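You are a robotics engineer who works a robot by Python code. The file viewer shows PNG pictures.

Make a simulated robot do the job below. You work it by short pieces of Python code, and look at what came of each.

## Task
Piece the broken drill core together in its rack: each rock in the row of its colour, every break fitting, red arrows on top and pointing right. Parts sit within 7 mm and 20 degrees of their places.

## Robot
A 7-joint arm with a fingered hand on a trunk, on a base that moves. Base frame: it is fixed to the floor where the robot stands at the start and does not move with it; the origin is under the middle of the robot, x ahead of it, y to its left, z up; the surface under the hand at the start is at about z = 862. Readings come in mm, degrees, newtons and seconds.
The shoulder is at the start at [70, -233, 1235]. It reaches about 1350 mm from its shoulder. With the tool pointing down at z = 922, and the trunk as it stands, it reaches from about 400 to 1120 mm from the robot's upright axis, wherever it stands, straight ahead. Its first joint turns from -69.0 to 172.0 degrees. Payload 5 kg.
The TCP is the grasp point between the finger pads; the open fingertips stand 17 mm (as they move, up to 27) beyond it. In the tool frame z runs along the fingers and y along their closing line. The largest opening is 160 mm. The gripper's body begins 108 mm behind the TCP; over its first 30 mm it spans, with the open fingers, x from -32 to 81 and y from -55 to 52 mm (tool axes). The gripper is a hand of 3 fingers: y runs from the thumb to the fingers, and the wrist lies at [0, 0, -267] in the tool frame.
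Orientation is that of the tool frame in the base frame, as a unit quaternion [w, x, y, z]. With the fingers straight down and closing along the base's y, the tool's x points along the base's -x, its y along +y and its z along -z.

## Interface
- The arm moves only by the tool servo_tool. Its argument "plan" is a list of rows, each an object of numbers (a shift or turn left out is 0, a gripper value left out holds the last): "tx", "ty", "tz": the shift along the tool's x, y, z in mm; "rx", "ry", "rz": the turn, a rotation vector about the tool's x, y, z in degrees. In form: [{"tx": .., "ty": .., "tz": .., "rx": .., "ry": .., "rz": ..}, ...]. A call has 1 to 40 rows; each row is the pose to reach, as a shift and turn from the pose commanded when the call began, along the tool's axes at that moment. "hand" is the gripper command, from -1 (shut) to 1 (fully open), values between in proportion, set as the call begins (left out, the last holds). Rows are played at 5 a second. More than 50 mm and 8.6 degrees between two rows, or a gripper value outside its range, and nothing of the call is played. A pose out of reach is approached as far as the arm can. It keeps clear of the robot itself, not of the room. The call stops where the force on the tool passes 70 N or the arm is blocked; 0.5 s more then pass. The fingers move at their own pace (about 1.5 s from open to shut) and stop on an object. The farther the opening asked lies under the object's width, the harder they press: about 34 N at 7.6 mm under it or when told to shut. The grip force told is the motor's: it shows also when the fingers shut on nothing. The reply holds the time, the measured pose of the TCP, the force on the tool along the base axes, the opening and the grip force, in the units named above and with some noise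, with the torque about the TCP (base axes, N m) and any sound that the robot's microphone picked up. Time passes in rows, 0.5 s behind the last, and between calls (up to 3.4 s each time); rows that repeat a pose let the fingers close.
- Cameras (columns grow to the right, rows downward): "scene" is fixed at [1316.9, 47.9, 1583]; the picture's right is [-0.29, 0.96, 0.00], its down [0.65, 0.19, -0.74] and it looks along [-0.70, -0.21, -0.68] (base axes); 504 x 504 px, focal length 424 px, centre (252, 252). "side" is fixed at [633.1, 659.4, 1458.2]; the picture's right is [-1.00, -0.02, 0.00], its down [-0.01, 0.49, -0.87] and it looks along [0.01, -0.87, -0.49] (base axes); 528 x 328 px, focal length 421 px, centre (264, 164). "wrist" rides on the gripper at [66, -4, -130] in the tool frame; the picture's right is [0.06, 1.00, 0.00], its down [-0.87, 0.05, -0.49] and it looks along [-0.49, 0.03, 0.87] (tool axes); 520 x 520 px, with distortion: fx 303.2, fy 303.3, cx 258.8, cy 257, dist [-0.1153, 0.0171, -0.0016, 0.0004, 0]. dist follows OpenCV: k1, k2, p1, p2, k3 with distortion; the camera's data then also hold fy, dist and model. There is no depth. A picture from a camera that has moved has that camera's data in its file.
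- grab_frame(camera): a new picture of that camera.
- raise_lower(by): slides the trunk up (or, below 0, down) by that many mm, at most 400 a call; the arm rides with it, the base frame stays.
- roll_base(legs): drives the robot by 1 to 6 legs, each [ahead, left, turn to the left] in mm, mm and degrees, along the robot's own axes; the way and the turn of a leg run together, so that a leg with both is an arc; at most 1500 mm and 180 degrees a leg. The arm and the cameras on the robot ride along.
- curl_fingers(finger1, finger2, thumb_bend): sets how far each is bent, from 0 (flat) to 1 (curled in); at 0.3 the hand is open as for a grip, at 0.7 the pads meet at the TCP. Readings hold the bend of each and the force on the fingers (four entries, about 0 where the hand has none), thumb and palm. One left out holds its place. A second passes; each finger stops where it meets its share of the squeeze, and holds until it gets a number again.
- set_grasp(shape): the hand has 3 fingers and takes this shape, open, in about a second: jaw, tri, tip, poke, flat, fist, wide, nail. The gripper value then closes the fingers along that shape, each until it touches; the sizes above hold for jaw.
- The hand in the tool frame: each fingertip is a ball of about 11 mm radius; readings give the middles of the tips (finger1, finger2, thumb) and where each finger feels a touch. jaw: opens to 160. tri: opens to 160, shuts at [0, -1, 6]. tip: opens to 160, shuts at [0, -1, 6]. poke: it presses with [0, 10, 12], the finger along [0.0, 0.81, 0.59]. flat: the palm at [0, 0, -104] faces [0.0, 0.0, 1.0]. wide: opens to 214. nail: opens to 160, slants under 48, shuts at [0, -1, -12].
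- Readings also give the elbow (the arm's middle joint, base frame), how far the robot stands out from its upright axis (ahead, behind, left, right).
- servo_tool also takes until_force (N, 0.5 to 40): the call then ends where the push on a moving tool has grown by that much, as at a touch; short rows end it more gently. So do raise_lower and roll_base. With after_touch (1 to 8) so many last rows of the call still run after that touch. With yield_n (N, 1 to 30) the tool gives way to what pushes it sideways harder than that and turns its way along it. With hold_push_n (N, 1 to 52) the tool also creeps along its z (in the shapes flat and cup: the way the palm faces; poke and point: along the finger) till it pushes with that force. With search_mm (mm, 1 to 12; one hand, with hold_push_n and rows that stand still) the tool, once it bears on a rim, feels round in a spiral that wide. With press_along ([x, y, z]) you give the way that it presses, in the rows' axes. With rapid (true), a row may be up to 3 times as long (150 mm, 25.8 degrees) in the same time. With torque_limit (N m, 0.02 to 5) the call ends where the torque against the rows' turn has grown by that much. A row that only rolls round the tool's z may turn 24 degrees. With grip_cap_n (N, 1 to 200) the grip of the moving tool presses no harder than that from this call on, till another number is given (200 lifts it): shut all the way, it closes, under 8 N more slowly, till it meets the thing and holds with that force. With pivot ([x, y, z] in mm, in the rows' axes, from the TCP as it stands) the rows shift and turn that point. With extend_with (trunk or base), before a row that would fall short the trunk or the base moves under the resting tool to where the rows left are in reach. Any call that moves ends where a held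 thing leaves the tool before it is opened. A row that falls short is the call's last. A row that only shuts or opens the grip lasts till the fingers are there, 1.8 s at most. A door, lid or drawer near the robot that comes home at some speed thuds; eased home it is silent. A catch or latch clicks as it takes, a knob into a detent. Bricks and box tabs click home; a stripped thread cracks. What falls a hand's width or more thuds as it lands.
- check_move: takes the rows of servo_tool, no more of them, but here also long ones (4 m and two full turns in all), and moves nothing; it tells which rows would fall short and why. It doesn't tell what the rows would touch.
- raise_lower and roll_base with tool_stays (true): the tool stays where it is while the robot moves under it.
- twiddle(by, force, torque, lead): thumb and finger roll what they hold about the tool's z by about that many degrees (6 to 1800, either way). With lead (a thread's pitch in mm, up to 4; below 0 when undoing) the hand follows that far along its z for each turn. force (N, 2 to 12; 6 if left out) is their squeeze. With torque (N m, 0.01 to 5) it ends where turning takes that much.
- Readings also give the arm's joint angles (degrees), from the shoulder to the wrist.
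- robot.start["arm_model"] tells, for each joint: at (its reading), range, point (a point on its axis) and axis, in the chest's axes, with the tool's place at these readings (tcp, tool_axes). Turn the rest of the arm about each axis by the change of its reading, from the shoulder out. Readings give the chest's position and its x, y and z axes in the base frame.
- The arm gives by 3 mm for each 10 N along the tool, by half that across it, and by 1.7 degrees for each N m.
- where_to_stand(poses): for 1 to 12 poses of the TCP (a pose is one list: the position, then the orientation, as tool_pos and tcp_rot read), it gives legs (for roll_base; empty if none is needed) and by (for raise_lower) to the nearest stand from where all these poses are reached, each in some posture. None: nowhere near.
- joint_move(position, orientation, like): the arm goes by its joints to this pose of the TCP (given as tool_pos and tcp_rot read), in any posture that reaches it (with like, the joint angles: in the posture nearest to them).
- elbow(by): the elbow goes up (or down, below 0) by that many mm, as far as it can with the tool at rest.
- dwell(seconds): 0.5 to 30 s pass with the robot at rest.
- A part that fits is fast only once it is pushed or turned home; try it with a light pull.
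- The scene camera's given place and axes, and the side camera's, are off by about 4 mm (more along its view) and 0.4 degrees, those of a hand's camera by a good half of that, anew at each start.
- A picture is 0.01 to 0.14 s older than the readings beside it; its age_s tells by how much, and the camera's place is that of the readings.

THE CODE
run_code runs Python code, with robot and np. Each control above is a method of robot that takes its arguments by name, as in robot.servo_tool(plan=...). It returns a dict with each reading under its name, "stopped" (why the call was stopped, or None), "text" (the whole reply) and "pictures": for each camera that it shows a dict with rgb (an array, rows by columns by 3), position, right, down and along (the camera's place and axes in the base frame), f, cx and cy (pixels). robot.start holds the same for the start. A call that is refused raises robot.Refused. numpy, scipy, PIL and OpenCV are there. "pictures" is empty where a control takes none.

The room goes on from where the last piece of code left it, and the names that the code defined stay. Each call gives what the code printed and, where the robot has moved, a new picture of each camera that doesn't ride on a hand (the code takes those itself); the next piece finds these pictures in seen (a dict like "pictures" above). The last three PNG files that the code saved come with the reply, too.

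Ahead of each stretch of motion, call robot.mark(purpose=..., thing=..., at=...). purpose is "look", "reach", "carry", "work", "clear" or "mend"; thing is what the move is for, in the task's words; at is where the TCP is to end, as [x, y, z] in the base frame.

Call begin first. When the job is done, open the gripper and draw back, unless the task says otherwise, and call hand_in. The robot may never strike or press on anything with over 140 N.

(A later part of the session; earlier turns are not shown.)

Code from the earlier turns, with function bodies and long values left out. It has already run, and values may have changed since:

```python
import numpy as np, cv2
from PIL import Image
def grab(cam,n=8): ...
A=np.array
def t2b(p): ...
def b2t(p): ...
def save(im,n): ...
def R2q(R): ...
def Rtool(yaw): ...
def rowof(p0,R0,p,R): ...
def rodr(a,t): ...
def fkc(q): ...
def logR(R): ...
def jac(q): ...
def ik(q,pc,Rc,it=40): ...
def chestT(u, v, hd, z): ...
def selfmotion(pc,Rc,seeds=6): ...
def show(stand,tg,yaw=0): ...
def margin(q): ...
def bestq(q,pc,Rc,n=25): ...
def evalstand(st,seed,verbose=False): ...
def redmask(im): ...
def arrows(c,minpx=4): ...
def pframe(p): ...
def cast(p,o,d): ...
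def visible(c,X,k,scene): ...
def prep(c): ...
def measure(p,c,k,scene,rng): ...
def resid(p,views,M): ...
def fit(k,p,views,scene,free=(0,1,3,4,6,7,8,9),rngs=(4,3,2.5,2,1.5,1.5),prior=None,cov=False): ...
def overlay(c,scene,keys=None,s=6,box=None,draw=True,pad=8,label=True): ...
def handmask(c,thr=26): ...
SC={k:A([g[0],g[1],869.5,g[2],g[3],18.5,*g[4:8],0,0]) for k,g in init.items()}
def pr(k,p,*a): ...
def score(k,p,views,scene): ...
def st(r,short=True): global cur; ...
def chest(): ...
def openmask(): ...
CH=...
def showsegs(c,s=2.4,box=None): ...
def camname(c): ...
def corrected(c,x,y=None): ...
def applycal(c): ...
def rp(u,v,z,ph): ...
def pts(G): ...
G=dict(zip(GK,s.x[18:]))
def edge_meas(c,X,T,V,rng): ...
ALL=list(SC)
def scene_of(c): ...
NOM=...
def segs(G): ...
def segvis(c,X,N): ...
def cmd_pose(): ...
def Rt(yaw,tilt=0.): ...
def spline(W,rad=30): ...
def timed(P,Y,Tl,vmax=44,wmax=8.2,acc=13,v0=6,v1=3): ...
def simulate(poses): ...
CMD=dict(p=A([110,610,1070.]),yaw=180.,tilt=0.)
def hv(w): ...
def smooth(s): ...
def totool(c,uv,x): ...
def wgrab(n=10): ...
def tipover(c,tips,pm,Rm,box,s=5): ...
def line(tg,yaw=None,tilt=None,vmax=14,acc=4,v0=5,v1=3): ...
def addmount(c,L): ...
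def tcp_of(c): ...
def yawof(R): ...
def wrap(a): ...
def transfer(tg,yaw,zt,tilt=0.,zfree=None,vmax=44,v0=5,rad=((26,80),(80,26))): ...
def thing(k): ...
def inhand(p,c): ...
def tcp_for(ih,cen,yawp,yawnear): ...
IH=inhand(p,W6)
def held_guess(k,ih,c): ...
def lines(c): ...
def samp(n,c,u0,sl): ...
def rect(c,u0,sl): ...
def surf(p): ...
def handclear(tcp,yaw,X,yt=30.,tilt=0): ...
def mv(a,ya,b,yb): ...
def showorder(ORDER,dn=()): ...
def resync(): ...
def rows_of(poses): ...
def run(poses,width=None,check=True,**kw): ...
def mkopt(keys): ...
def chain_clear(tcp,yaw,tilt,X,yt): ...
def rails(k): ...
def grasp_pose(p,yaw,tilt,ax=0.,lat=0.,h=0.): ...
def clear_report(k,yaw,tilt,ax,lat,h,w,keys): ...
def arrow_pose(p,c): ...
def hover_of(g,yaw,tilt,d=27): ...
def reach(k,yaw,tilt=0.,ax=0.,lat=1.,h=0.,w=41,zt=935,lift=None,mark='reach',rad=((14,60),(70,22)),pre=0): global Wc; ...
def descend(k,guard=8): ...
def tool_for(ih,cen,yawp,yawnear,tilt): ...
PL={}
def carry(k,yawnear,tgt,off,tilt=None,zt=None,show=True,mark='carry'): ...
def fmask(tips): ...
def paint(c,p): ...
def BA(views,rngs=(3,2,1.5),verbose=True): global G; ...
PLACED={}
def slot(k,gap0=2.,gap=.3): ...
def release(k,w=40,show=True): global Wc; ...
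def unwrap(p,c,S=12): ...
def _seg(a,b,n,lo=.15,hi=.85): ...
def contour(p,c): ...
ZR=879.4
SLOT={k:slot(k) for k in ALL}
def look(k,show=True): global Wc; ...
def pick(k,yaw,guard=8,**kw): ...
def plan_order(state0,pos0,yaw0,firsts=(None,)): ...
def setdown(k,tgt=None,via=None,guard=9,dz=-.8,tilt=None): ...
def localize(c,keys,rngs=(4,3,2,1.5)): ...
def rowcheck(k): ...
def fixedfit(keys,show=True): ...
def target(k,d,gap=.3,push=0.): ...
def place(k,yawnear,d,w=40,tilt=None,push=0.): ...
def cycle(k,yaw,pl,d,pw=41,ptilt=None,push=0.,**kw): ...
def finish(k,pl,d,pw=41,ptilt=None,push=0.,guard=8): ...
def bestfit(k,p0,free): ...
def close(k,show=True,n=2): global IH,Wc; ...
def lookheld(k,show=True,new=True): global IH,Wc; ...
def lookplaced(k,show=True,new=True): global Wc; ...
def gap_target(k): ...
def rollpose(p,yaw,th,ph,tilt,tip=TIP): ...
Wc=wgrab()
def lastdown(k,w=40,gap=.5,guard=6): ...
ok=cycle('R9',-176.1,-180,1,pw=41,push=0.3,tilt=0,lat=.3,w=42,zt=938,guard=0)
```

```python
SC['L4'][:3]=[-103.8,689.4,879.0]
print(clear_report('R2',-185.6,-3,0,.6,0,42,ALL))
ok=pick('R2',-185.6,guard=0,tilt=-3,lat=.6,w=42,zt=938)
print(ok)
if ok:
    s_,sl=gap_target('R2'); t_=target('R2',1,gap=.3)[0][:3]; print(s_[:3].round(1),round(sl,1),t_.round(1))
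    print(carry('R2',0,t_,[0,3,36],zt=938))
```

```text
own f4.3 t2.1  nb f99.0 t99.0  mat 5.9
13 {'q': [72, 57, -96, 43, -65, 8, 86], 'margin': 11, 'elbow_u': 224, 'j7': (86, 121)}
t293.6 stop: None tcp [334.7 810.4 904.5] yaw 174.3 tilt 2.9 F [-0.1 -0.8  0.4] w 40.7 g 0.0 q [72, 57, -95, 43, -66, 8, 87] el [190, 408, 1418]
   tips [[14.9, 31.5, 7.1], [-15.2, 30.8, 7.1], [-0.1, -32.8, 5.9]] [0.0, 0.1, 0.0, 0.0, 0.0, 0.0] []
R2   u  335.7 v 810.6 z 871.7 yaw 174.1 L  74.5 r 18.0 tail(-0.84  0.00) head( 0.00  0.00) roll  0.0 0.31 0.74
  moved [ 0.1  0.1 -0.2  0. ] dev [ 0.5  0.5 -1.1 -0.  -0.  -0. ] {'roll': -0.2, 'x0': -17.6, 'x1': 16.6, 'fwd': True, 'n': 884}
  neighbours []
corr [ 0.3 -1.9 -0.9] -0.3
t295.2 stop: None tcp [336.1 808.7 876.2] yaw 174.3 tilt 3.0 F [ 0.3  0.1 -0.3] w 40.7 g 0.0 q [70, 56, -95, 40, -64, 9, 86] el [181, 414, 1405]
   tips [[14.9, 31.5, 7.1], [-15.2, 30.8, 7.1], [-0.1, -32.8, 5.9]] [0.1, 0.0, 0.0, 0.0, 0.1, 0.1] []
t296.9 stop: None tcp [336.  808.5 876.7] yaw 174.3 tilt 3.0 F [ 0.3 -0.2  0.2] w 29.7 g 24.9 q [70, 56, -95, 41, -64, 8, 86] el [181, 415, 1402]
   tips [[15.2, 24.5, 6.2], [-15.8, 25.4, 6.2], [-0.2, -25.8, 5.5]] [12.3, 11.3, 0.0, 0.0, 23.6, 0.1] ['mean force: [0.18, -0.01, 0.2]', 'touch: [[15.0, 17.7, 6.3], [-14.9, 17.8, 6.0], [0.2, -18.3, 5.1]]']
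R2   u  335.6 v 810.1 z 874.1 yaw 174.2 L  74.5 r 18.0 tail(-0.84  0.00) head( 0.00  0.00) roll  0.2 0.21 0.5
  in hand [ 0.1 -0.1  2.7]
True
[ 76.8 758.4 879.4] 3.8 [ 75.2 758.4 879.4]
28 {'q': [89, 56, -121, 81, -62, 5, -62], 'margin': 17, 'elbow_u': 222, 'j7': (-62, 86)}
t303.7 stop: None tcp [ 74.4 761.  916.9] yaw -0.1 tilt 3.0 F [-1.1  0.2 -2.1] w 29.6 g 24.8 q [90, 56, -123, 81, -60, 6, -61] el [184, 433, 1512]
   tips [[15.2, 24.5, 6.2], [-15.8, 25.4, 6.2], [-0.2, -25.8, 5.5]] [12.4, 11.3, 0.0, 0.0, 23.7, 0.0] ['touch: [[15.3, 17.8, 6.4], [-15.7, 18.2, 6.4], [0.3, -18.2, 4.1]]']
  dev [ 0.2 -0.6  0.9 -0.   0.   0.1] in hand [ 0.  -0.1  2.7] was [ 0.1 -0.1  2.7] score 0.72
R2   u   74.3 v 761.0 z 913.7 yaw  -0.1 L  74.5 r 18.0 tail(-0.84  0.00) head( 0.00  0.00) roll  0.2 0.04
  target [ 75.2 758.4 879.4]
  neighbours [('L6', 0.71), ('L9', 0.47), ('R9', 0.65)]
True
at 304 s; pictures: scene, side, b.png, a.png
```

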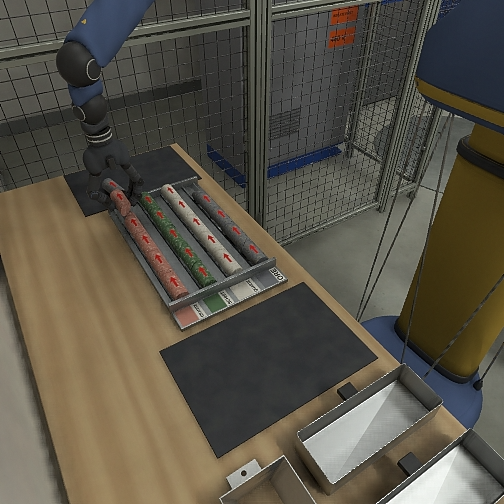

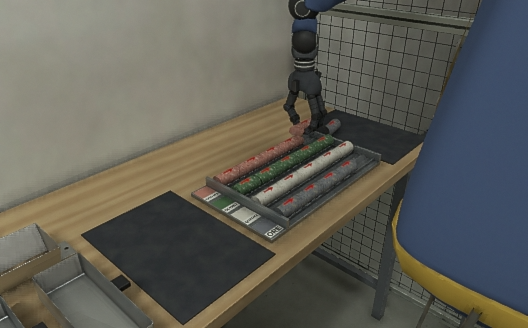

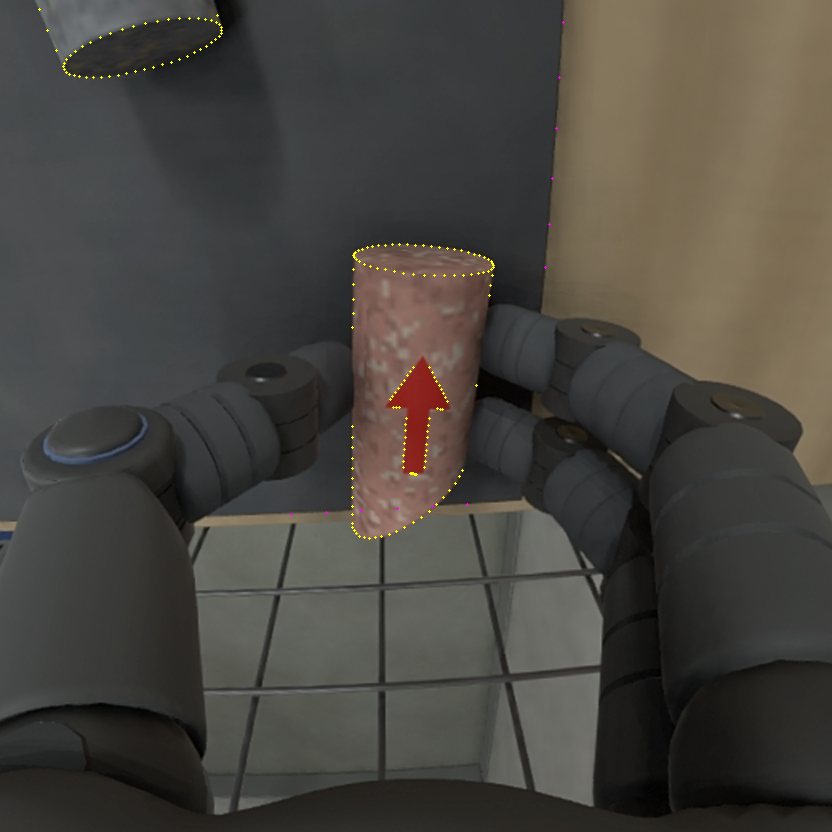

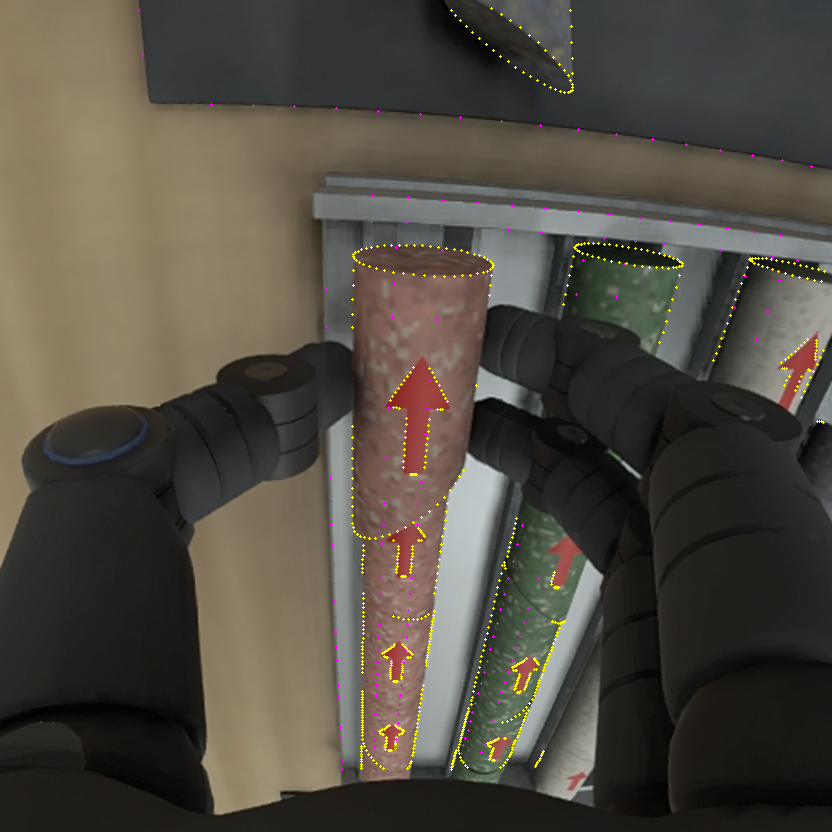

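```python
t_=PL['R2']['tgt']
for tl in (-3,-2,-1,0):
    for dv in (0,1):
        tg,y=tool_for(IH,t_+[0,dv,-.3],G['phi'],0,tl)
        print(tl,dv,tg.round(1),[round(float(handclear(tg,y,surf(SC['L6']),yt,tl)[0]),1) for yt in (25.5,29,31)],'thumb bottom',[round((t2b(tg)+Rt(y,tl)@A([0,-yt,5.5]))[2]-12.6,1) for yt in (26,32)])
tg,y=tool_for((A([0,0,6.3]),IH[1]),SC['R8'][:3],G['phi'],0,-3); print('R8 case',[round(float(handclear(tg,y,surf(SC['L8']),yt,-3)[0]),1) for yt in (25.5,29,31)])
for j in ['R9','L6']:
    p,e,s_=bestfit(j,SC[j],(0,1,3)); pr(j,p,e,s_)
```

```text
-3 0 [ 75.2 758.5 881.8] [4.2, 1.6, 0.1] thumb bottom [np.float64(862.4), np.float64(862.1)]
-3 1 [ 75.2 759.5 881.8] [5.1, 2.4, 0.9] thumb bottom [np.float64(862.4), np.float64(862.1)]
-2 0 [ 75.2 758.4 881.8] [3.6, 0.9, -0.7] thumb bottom [np.float64(862.8), np.float64(862.6)]
-2 1 [ 75.2 759.4 881.8] [4.4, 1.6, 0.1] thumb bottom [np.float64(862.8), np.float64(862.6)]
-1 0 [ 75.2 758.4 881.8] [2.9, 0.1, -1.5] thumb bottom [np.float64(863.3), np.float64(863.2)]
-1 1 [ 75.2 759.4 881.8] [3.7, 0.9, -0.6] thumb bottom [np.float64(863.3), np.float64(863.2)]
0 0 [ 75.2 758.3 881.8] [2.2, -0.7, -2.2] thumb bottom [np.float64(863.7), np.float64(863.7)]
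0 1 [ 75.2 759.3 881.8] [3.1, 0.1, -1.4] thumb bottom [np.float64(863.7), np.float64(863.7)]
R8 case [7.4, 4.8, 3.4]
R9   u   -8.7 v 758.3 z 878.4 yaw  -0.5 L  89.9 r 18.0 tail( 0.36  0.00) head(-0.84  0.00) roll -0.3 0.14 0.85
L6   u   67.7 v 688.4 z 879.3 yaw   0.4 L  85.5 r 18.0 tail( 0.36  0.00) head( 0.00  0.00) roll -0.1 0.3 0.74
at 304 s; pictures: none, as the robot has not moved
```

```python
k='R2'; t_=A([75.0,758.6,879.4]); PL[k]['tgt']=t_
robot.mark(purpose='carry',thing=thing(k),at=t2b(CMD['p']+t_-SC[k][:3]).tolist())
r=setdown(k,via=[[0.2,3,26],[0.2,3,6.5],[0,0,2]],guard=6,dz=0.1)
if not r['stopped'] and r['ft_force'][2]<6 and np.hypot(*r['ft_force'][:2])<7:
    release(k,39); rowcheck(k)
else:
    print('RESISTED'); lookheld(k)
```

```text
delta [  0.7  -2.4 -34.2] -0.2
t306.0 stop: None tcp [ 75.5 758.3 883.4] yaw -0.1 tilt 3.0 F [-0.3  0.4 -1.4] w 29.6 g 25.0 q [87, 55, -123, 80, -57, 6, -61] el [178, 436, 1495]
   tips [[15.2, 24.5, 6.2], [-15.8, 25.4, 6.2], [-0.2, -25.8, 5.5]] [12.3, 11.3, 0.1, 0.1, 23.7, 0.0] ['touch: [[14.6, 18.3, 5.9], [-14.9, 18.5, 5.6], [0.0, -18.2, 4.7]]']
t307.1 stop: None tcp [ 75.5 758.  883.7] yaw -0.1 tilt 3.0 F [ 0.3  0.1 -0.3] w 37.2 g 0.0 q [87, 55, -123, 80, -57, 6, -61] el [178, 436, 1495]
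   tips [[15.2, 30.1, 6.7], [-15.0, 30.5, 7.5], [-0.3, -30.6, 4.4]] [0.1, 0.0, 0.0, 0.0, 0.1, 0.0] ['mean force: [-0.03, -0.27, -0.68]']
R2   u   75.5 v 758.8 z 879.7 yaw  -0.4 L  74.5 r 18.0 tail(-0.84  0.00) head( 0.00  0.00) roll  0.2 0.29 0.69
  off target [0.5 0.2 0.3] off slot [1.6 0.4] dev [ 0.4 -0.3  0.3 -0.  -0.   0. ]
  nb R9 moved [-1.8 -0.  -0.1] 0.82
  gaps red [ 2.1  1.3  0.  -1.1  2.4  3.2]
at 307 s; pictures: scene, side, b.png
```

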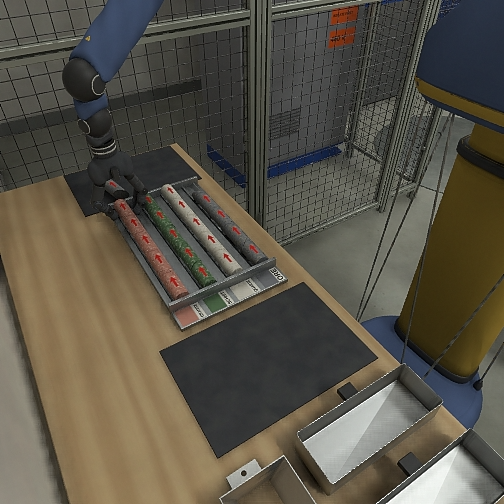

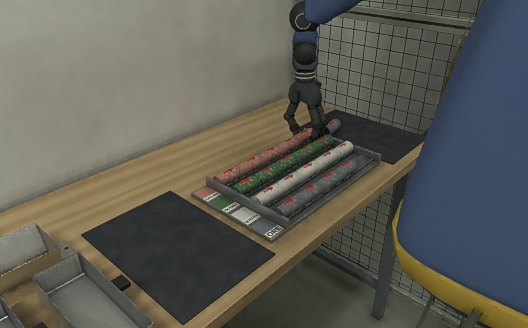

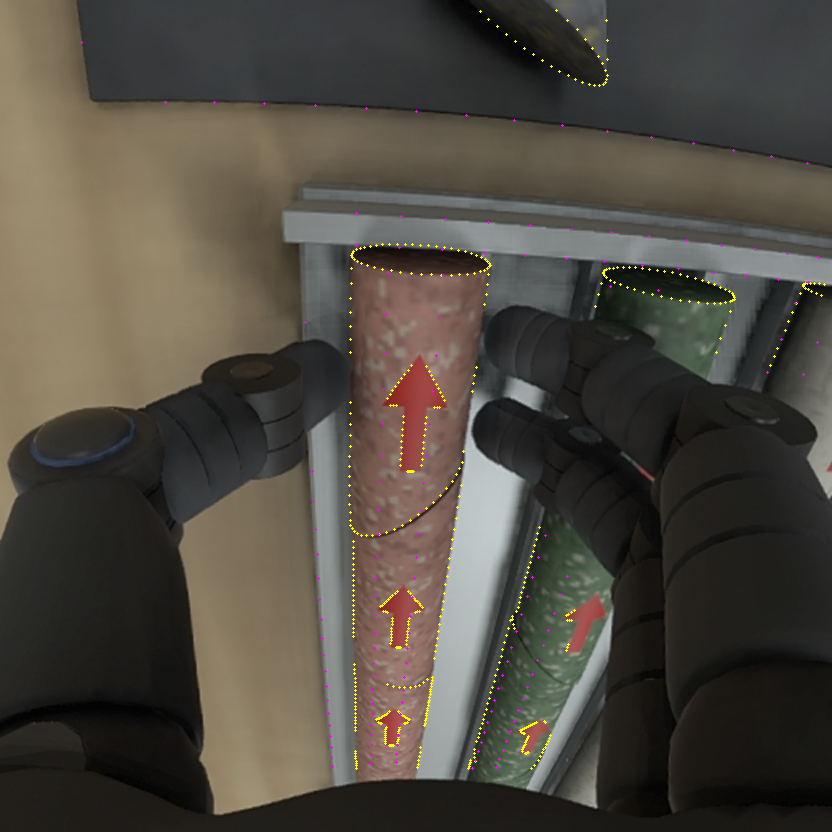

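```python
print(clear_report('R3',11.4,0,0,.3,0,42,ALL))
ok=pick('R3',11.4,guard=0,tilt=0,lat=.3,w=42,zt=932,rad=((12,50),(55,20)))
print(ok)
if ok:
    s_,sl=gap_target('R3'); print(s_[:3].round(1),round(sl,1))
    print(carry('R3',0,s_[:3],[0,0,36],zt=938))
```

```text
own f4.0 t2.3  nb f82.3 t76.4  mat 7.5
8 {'q': [90, 62, -127, 74, -54, 9, -83], 'margin': 20, 'elbow_u': 226, 'j7': (-83, -61)}
t309.2 stop: None tcp [209.  742.2 904.2] yaw 11.2 tilt nan F [0.2 0.2 0.2] w 41.0 g 0.0 q [88, 63, -123, 74, -56, 8, -84] el [222, 376, 1501]
   tips [[15.2, 31.8, 7.4], [-15.1, 32.7, 7.1], [-0.2, -33.4, 5.3]] [0.1, 0.0, 0.1, 0.1, 0.1, 0.0] []
R3   u  207.8 v 744.4 z 871.7 yaw  11.6 L  80.0 r 18.0 tail( 0.84  0.00) head( 0.00  0.00) roll  0.2 0.17 0.66
  moved [-0.1  0.1  0.2  0.2] dev [ 0.5 -0.4 -0.5 -0.  -0.1  0.1] {'roll': -0.3, 'x0': -17.0, 'x1': 16.4, 'fwd': True, 'n': 807}
  neighbours []
corr [-1.2  1.1  0.3] 0.3
t310.3 stop: None tcp [207.4 746.1 876.2] yaw 11.9 tilt 0.2 F [ 0.8  0.4 -0.5] w 41.0 g 0.2 q [85, 61, -123, 72, -54, 8, -85] el [216, 388, 1488]
   tips [[15.2, 31.8, 7.4], [-15.1, 32.7, 7.1], [-0.2, -33.4, 5.3]] [0.0, 0.0, 0.0, 0.1, 0.1, 0.0] []
t311.5 stop: None tcp [207.3 746.1 875.9] yaw 11.9 tilt 0.2 F [ 0.2 -1.6 -0.7] w 31.3 g 24.3 q [85, 61, -123, 72, -54, 8, -85] el [216, 388, 1488]
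   tips [[14.9, 25.2, 6.6], [-14.6, 25.4, 6.9], [-0.1, -26.1, 4.1]] [11.1, 11.0, 0.0, 0.1, 21.4, 0.1] ['mean force: [-0.5, 0.29, -0.08]', 'touch: [[14.0, 18.6, 5.5], [-14.1, 18.1, 6.1], [0.2, -16.8, 4.4]]']
R3   u  207.8 v 744.5 z 871.4 yaw  11.5 L  80.0 r 18.0 tail( 0.84  0.00) head( 0.00  0.00) roll -0.0 0.16 0.67
  in hand [0.6 0.3 4.5]
True
[ 72.2 548.4 879.4] 6.2
11 {'q': [90, 77, -123, 111, -59, -11, -57], 'margin': 23, 'elbow_u': 290, 'j7': (-85, -57)}
t314.1 stop: None tcp [ 69.4 548.8 918.9] yaw 0.3 tilt 0.1 F [-0.9  1.  -3. ] w 31.3 g 25.0 q [88, 76, -122, 110, -59, -12, -57] el [284, 258, 1508]
   tips [[14.9, 25.2, 6.6], [-14.6, 25.4, 6.9], [-0.1, -26.1, 4.1]] [11.0, 11.0, 0.1, 0.0, 21.9, 0.0] ['touch: [[14.2, 17.5, 6.8], [-14.8, 17.4, 6.0], [-0.3, -17.0, 4.1]]']
  dev [ 0.8 -0.8 -0.4 -0.1 -0.1  0. ] in hand [0.5 0.2 4.8] was [0.6 0.3 4.5] score 0.79
R3   u   71.2 v 548.9 z 914.2 yaw  -0.1 L  80.0 r 18.0 tail( 0.84  0.00) head( 0.00  0.00) roll -0.0 -0.17
  target [ 72.2 548.4 879.4]
  neighbours [('L5', 0.71), ('L3', 0.39), ('R5', 0.32)]
True
at 314 s; pictures: scene, side, b.png, a.png
```

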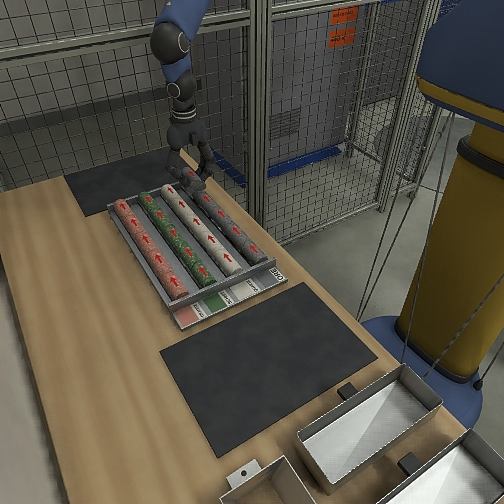

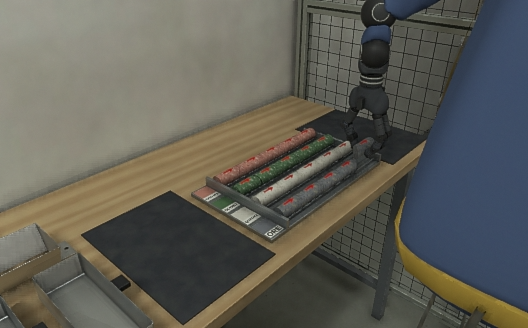

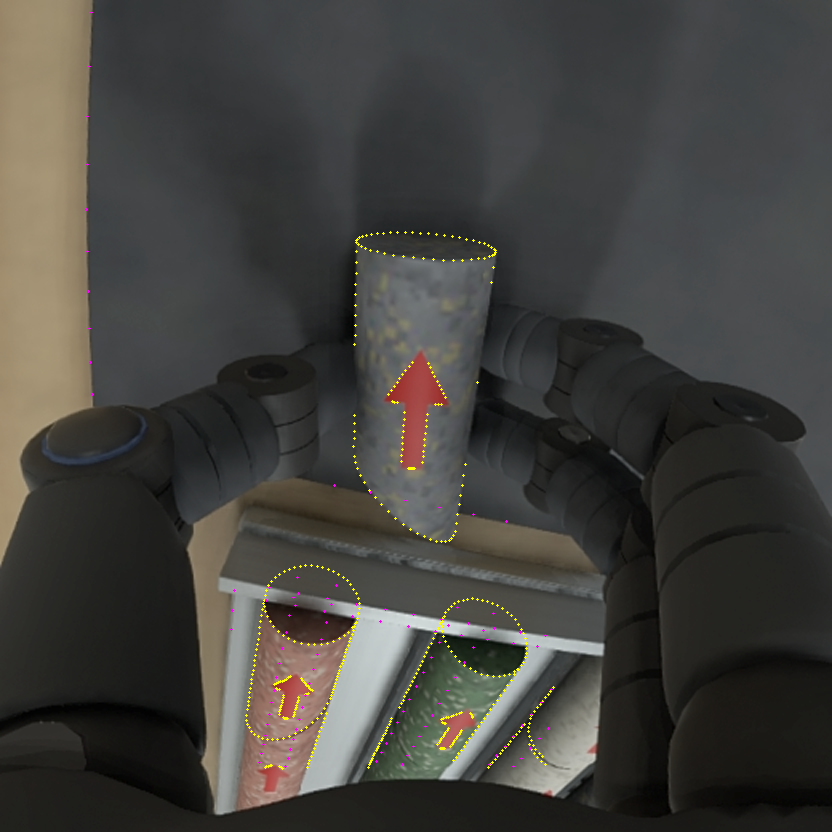

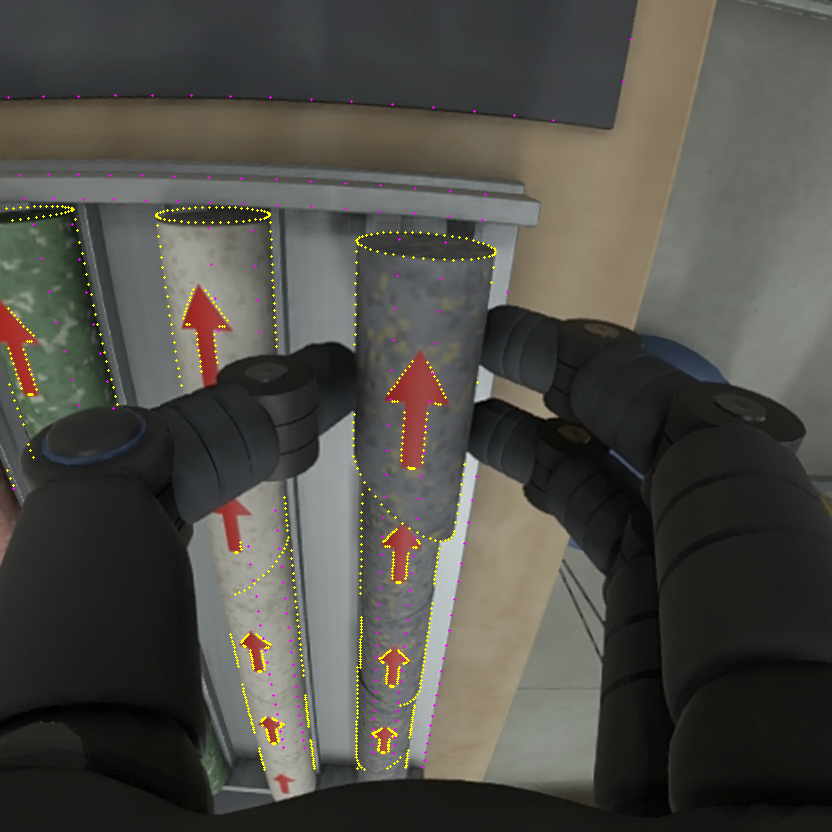

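```python
print(lastdown('R3',w=41,gap=.2))
```

```text
slack 6.2 target [ 69.3 548.4 879.4]
delta [ -1.9  -0.5 -35.6] -0.1
t316.4 stop: None tcp [ 69.5 548.1 883.2] yaw -0.1 tilt 0.2 F [-0.5 -0.8 -2.2] w 31.3 g 25.1 q [85, 74, -122, 108, -55, -12, -57] el [276, 276, 1498]
   tips [[14.9, 25.2, 6.6], [-14.6, 25.4, 6.9], [-0.1, -26.1, 4.1]] [11.0, 11.0, 0.0, 0.0, 21.8, 0.0] ['touch: [[15.3, 17.9, 5.7], [-14.8, 17.5, 6.4], [-0.7, -17.6, 3.6]]']
t317.7 stop: None tcp [ 69.8 547.8 882.8] yaw -0.1 tilt 0.2 F [0.1 0.6 0.2] w 40.1 g 0.0 q [85, 74, -122, 108, -55, -12, -57] el [278, 271, 1497]
   tips [[15.5, 30.7, 5.0], [-15.5, 29.2, 6.1], [-0.3, -31.8, 5.1]] [0.0, 0.1, 0.0, 0.0, 0.1, 0.0] ['mean force: [0.25, -0.37, 0.02]']
R3   u   70.1 v 547.8 z 879.0 yaw  -0.5 L  80.0 r 18.0 tail( 0.84  0.00) head( 0.00  0.00) roll  0.5 0.21 0.8
  off target [ 0.8 -0.6 -0.4] off slot [-0.4 -0.6] dev [-0.7 -0.3 -0.2 -0.   0.   0. ]
  gaps ore [ 1.9  0.6 -1.   0.2  1.   5.1]
True
at 318 s; pictures: scene, side, b.png
```

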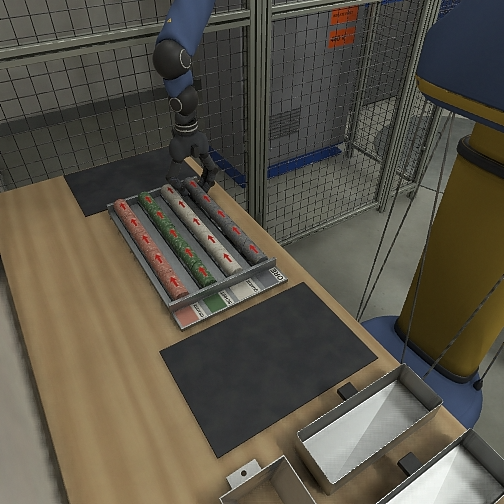

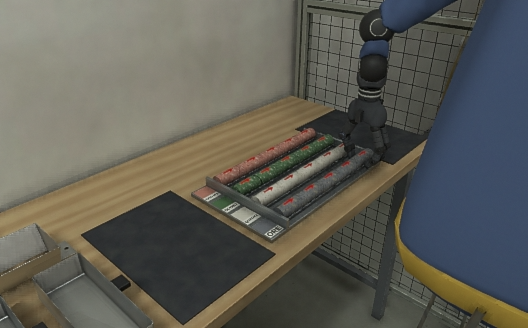

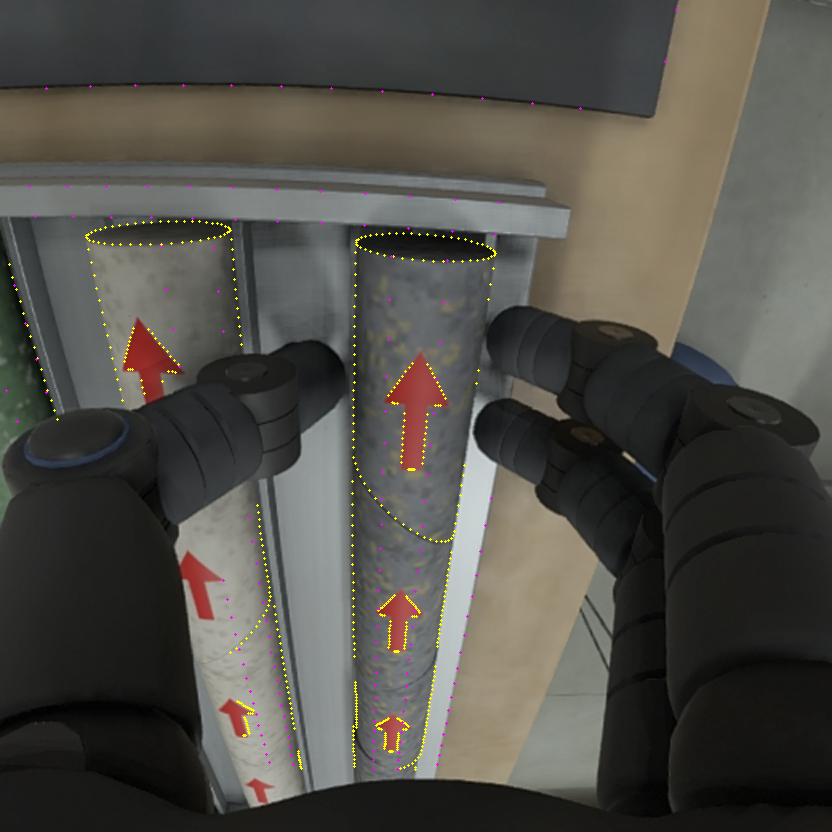

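```python
a=CMD['p'].copy(); end=A([5,635,1060.])
robot.mark(purpose='clear',thing='drill core',at=t2b(end).tolist())
P=spline([a,a+[0,0,95],end],((45,50),)); poses=timed(P,np.full(len(P),CMD['yaw']),np.zeros(len(P)),vmax=32,acc=10,v0=5,v1=4)
print([q[0].round().tolist() for q in poses],simulate(poses))
i=next(n for n,q in enumerate(poses) if q[0][2]>a[2]+45)
run(poses[:i+1])
rest=timed(spline([CMD['p'],a+[0,0,100],end],((30,50),)),np.full(118,CMD['yaw']),np.zeros(118),vmax=30,acc=10,v0=10,v1=4)
r=run(rest,hand=1)
Wc=wgrab()
save(np.array(Image.fromarray(Wc['rgb']).resize((1300,1300),Image.LANCZOS)),'a.png')
```

```text
[[70.0, 548.0, 894.0], [70.0, 548.0, 914.0], [70.0, 549.0, 943.0], [65.0, 555.0, 973.0], [53.0, 570.0, 998.0], [39.0, 590.0, 1018.0], [25.0, 608.0, 1035.0], [15.0, 621.0, 1047.0], [9.0, 630.0, 1056.0], [5.0, 635.0, 1060.0]] {'q': [98, 70, -114, 112, -73, -4, -47], 'margin': 11, 'elbow_u': 291, 'j7': (-57, -47)}
t318.9 stop: None tcp [ 69.3 548.8 941.1] yaw -0.1 tilt 0.2 F [ 0.4 -0.  -0.4] w 40.3 g 0.0 q [90, 78, -121, 112, -61, -11, -56] el [287, 248, 1513]
   tips [[15.5, 30.7, 5.0], [-15.5, 29.2, 6.1], [-0.3, -31.8, 5.1]] [0.1, 0.0, 0.0, 0.0, 0.1, 0.0] []
t320.8 stop: None tcp [   4.6  633.6 1058.9] yaw -0.1 tilt 0.2 F [ 0.4  0.1 -0.1] w 159.1 g 0.0 q [100, 70, -116, 112, -73, -4, -46] el [255, 322, 1553]
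   tips [[15.0, 91.1, 6.1], [-15.7, 90.2, 6.2], [0.3, -92.4, 4.5]] [0.1, 0.1, 0.2, 0.0, 0.1, 0.0] []
at 321 s; pictures: scene, side, a.png
```

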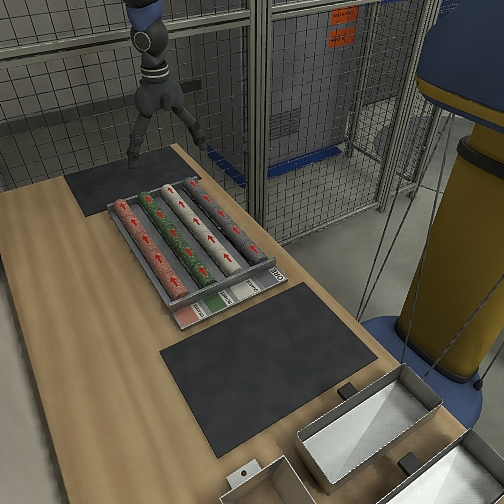

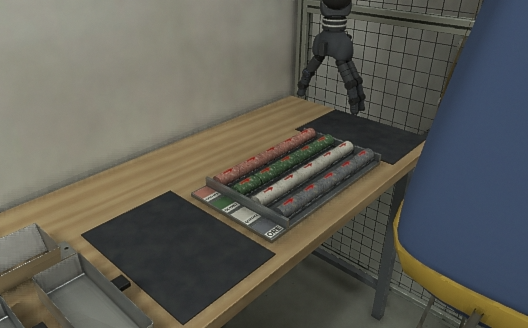

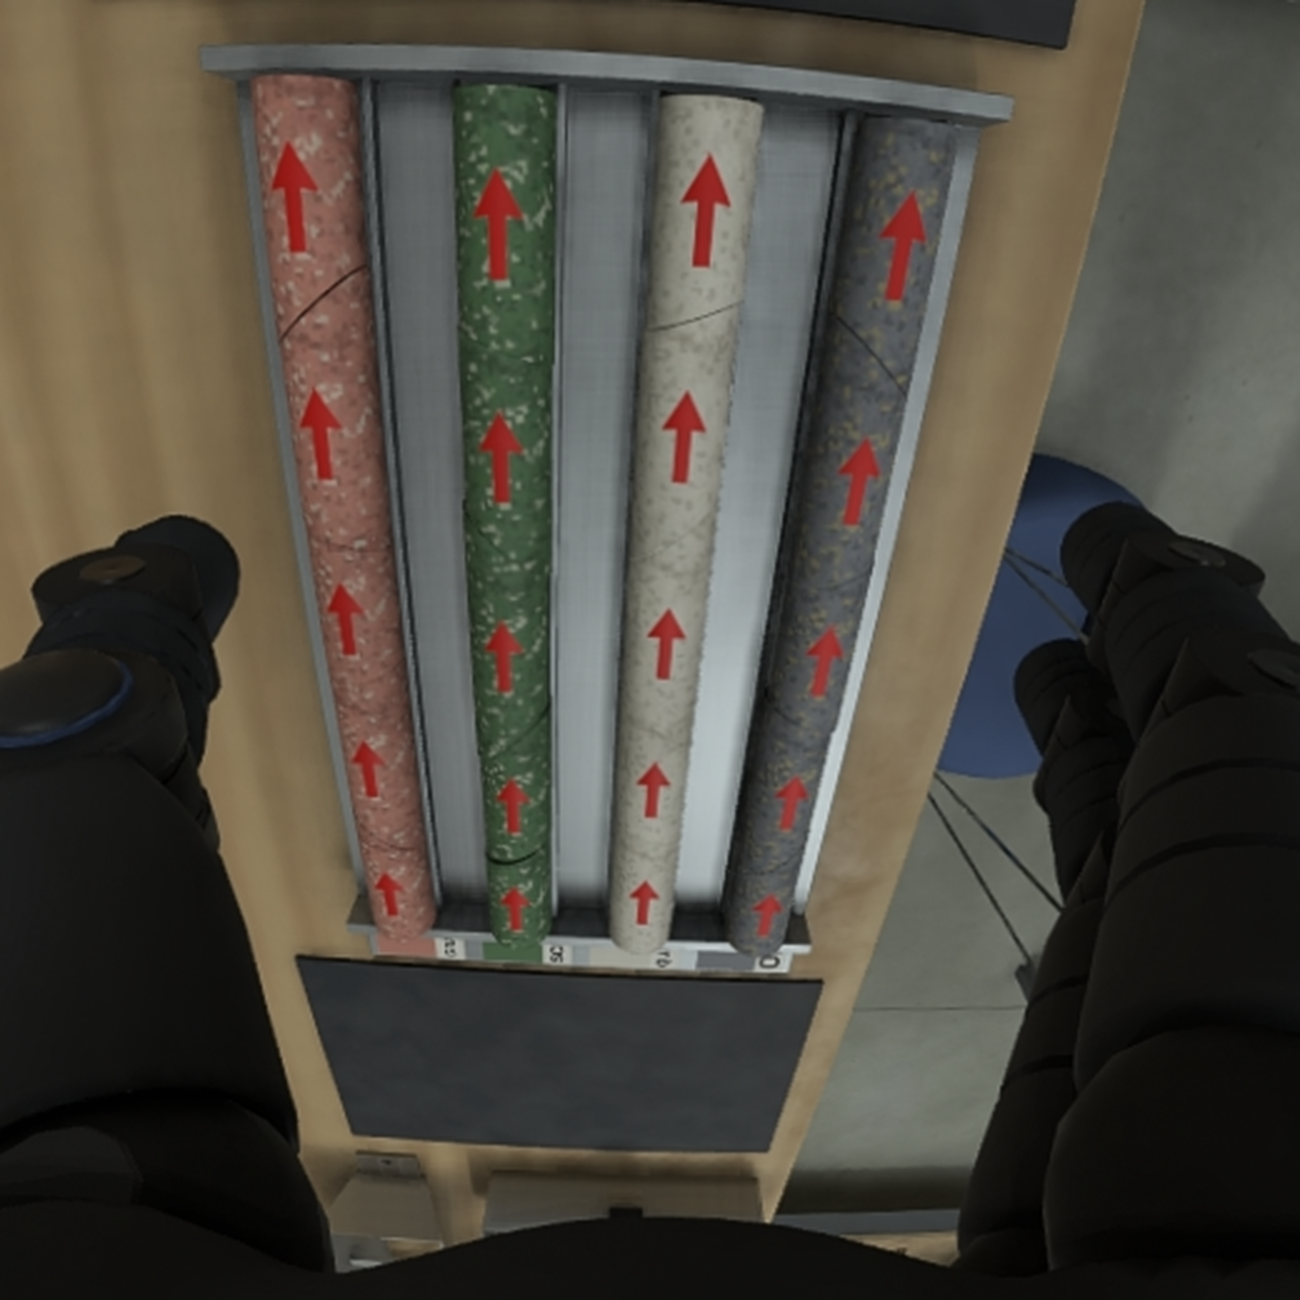

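```python
Wc=wgrab(); addmount(Wc,cur); print(localize(Wc,ALL).round(1))
S=applycal(grab('scene',16)); D=applycal(grab('side',16))
FIN={}
for col in CH:
    out=[]
    for k in CH[col]:
        p=SC[k].copy(); p[2]=879.0; p[11]=0
        p,e=fit(k,p,[Wc],SC,free=(0,1,3,10),rngs=(3,2,1.5,1.5)); FIN[k]=p
        ar=arrow_pose(p,Wc)
        print(col,k,'u %.1f v %.1f yaw %.1f roll %.1f'%tuple(p[[0,1,3,10]]),'off centred slot',(p[:2]-SLOT[k][:2]).round(1),'score %.2f'%score(k,p,[Wc],SC),'ends',p[[6,8]].round(2),ar)
    e=[b2t(rp(G['uL'],SLOT[k][1],ZR,G['phi']))[0]]
    for j in CH[col]: e+=[FIN[j][0]-NOM[j]/2,FIN[j][0]+NOM[j]/2]
    e.append(b2t(rp(G['uR'],SLOT[k][1],ZR,G['phi']))[0]); print('  gaps',col,np.diff(e)[::2].round(1))
save(overlay(S,SC,list(PLACED),s=1300,label=False,draw=False),'a.png')
save(overlay(D,SC,list(PLACED),s=1300,label=False,draw=False),'b.png')
```

```text
[-0.3 -0.5 -0.4 -0.1 -0.1  0.1]
red L10 u -260.1 v 759.7 yaw -0.2 roll -1.3 off centred slot [-0.3 -0.2] score 0.74 ends [0.   0.84] {'roll': -1.7, 'x0': -16.4, 'x1': 14.2, 'fwd': True, 'n': 74}
red R1 u -171.6 v 758.9 yaw -0.2 roll -1.9 off centred slot [ 0.3 -0.6] score 0.85 ends [ 0.84 -0.36] {'roll': -2.1, 'x0': -16.9, 'x1': 15.5, 'fwd': True, 'n': 105}
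red L1 u -88.7 v 758.5 yaw -0.5 roll -2.2 off centred slot [ 0.5 -0.6] score 0.80 ends [-0.36  0.36] {'roll': -2.3, 'x0': -17.6, 'x1': 15.8, 'fwd': True, 'n': 163}
red R9 u -8.3 v 758.0 yaw -0.6 roll -3.5 off centred slot [ 0.5 -0.8] score 0.77 ends [ 0.36 -0.84] {'roll': -3.4, 'x0': -16.7, 'x1': 16.4, 'fwd': True, 'n': 239}
red R2 u 75.3 v 757.4 yaw -0.3 roll -6.7 off centred slot [ 1.3 -1.1] score 0.78 ends [-0.84  0.  ] {'roll': -6.3, 'x0': -17.8, 'x1': 15.8, 'fwd': True, 'n': 334}
  gaps red [1.7 0.9 0.5 0.4 1.1 3.4]
green R8 u -266.0 v 690.0 yaw -0.4 roll -1.0 off centred slot [-1.   0.1] score 0.73 ends [ 0.   -0.36] {'roll': -2.4, 'x0': -14.8, 'x1': 14.0, 'fwd': True, 'n': 57}
green R10 u -190.1 v 689.3 yaw -0.3 roll 1.4 off centred slot [ 2.2 -0.3] score 0.86 ends [-0.36 -0.84] {'roll': 0.0, 'x0': -15.6, 'x1': 14.1, 'fwd': True, 'n': 87}
green L4 u -104.1 v 689.9 yaw 0.0 roll -1.2 off centred slot [0.4 0.7] score 0.73 ends [-0.84  0.84] {'roll': -2.3, 'x0': -16.5, 'x1': 14.5, 'fwd': True, 'n': 126}
green L9 u -14.7 v 688.7 yaw 0.2 roll -0.1 off centred slot [-0.5 -0.1] score 0.93 ends [0.84 0.36] {'roll': -0.0, 'x0': -16.4, 'x1': 15.3, 'fwd': True, 'n': 218}
green L6 u 67.7 v 688.2 yaw 0.2 roll -0.4 off centred slot [-1.  -0.2] score 0.89 ends [0.36 0.  ] {'roll': -0.9, 'x0': -16.7, 'x1': 15.8, 'fwd': True, 'n': 316}
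  gaps green [ 1.   3.5 -1.5 -0.6 -0.1  5.7]
white L8 u -256.8 v 618.8 yaw -0.6 roll -1.7 off centred slot [-1.4 -1. ] score 0.78 ends [0.   0.36] {'roll': -3.0, 'x0': -15.1, 'x1': 13.3, 'fwd': True, 'n': 47}
white R6 u -175.9 v 620.0 yaw 2.0 roll 1.4 off centred slot [-0.9  0.5] score 0.68 ends [0.36 0.84] {'roll': -0.3, 'x0': -15.3, 'x1': 13.4, 'fwd': True, 'n': 75}
white R4 u -93.3 v 618.5 yaw -0.2 roll -1.7 off centred slot [-1.  -0.6] score 0.89 ends [ 0.84 -0.84] {'roll': -2.6, 'x0': -16.5, 'x1': 14.8, 'fwd': True, 'n': 124}
white L3 u -2.8 v 618.9 yaw -2.4 roll 0.6 off centred slot [-0.8  0.2] score 0.53 ends [-0.84 -0.36] {'roll': 0.3, 'x0': -16.4, 'x1': 15.2, 'fwd': True, 'n': 206}
white R5 u 75.7 v 616.4 yaw -0.7 roll -3.7 off centred slot [-0.1 -2. ] score 0.65 ends [-0.36  0.  ] {'roll': -4.0, 'x0': -17.0, 'x1': 15.5, 'fwd': True, 'n': 303}
  gaps white [0.6 0.9 0.1 0.5 1.  4.9]
ore R7 u -263.6 v 549.9 yaw 0.3 roll 0.2 off centred slot [-0.4  0. ] score 0.67 ends [ 0.   -0.84] {'roll': -0.0, 'x0': -13.5, 'x1': 11.3, 'fwd': True, 'n': 45}
ore L2 u -180.6 v 550.1 yaw -0.1 roll 0.7 off centred slot [-0.2  0.6] score 0.68 ends [-0.84  0.36] {'roll': 0.1, 'x0': -15.5, 'x1': 12.3, 'fwd': True, 'n': 76}
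ore L7 u -98.5 v 548.1 yaw -0.3 roll 0.7 off centred slot [-0.9 -1. ] score 0.81 ends [ 0.36 -0.36] {'roll': 0.1, 'x0': -15.5, 'x1': 14.4, 'fwd': True, 'n': 120}
ore L5 u -15.8 v 548.4 yaw -0.0 roll 0.4 off centred slot [-1.  -0.4] score 0.82 ends [-0.36  0.84] {'roll': 0.1, 'x0': -16.6, 'x1': 15.1, 'fwd': True, 'n': 194}
ore R3 u 70.0 v 547.9 yaw -0.2 roll 1.2 off centred slot [-0.5 -0.5] score 0.81 ends [0.84 0.  ] {'roll': 0.7, 'x0': -17.4, 'x1': 15.6, 'fwd': True, 'n': 296}
  gaps ore [ 1.6  0.5 -0.4  0.2  0.8  5.2]
at 321 s; pictures: a.png, b.png
```

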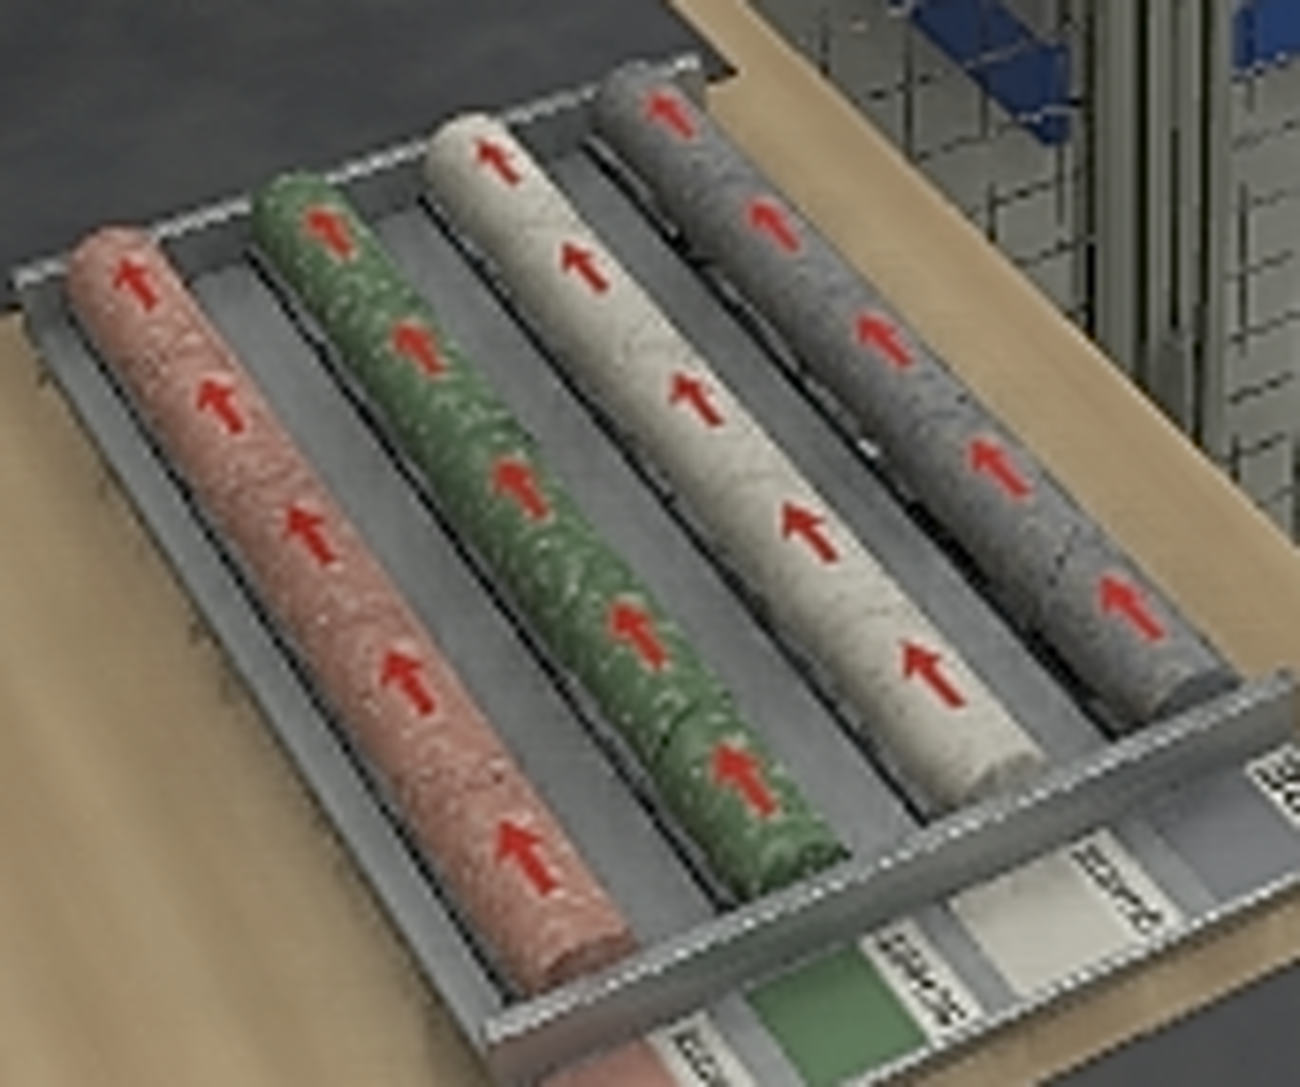

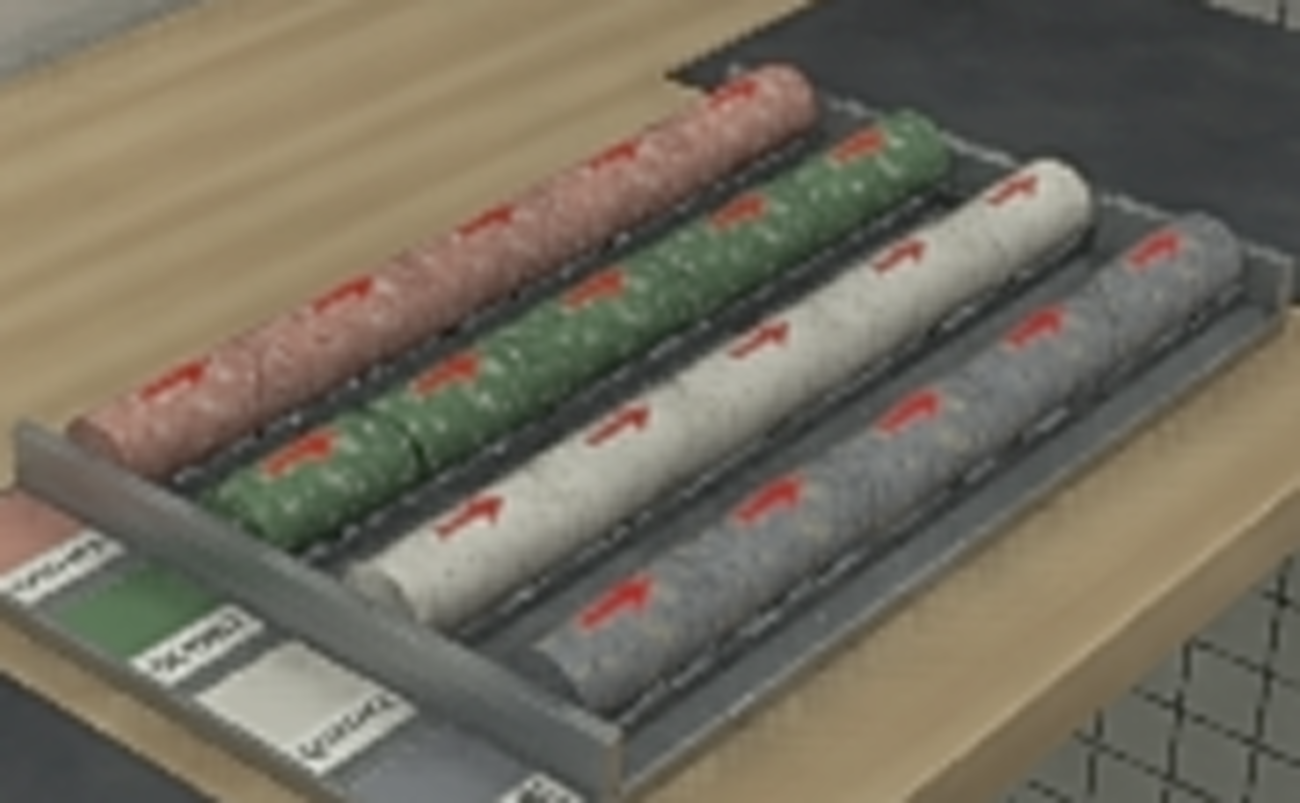

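Request:
hand_in()

```text
Handed in.
```

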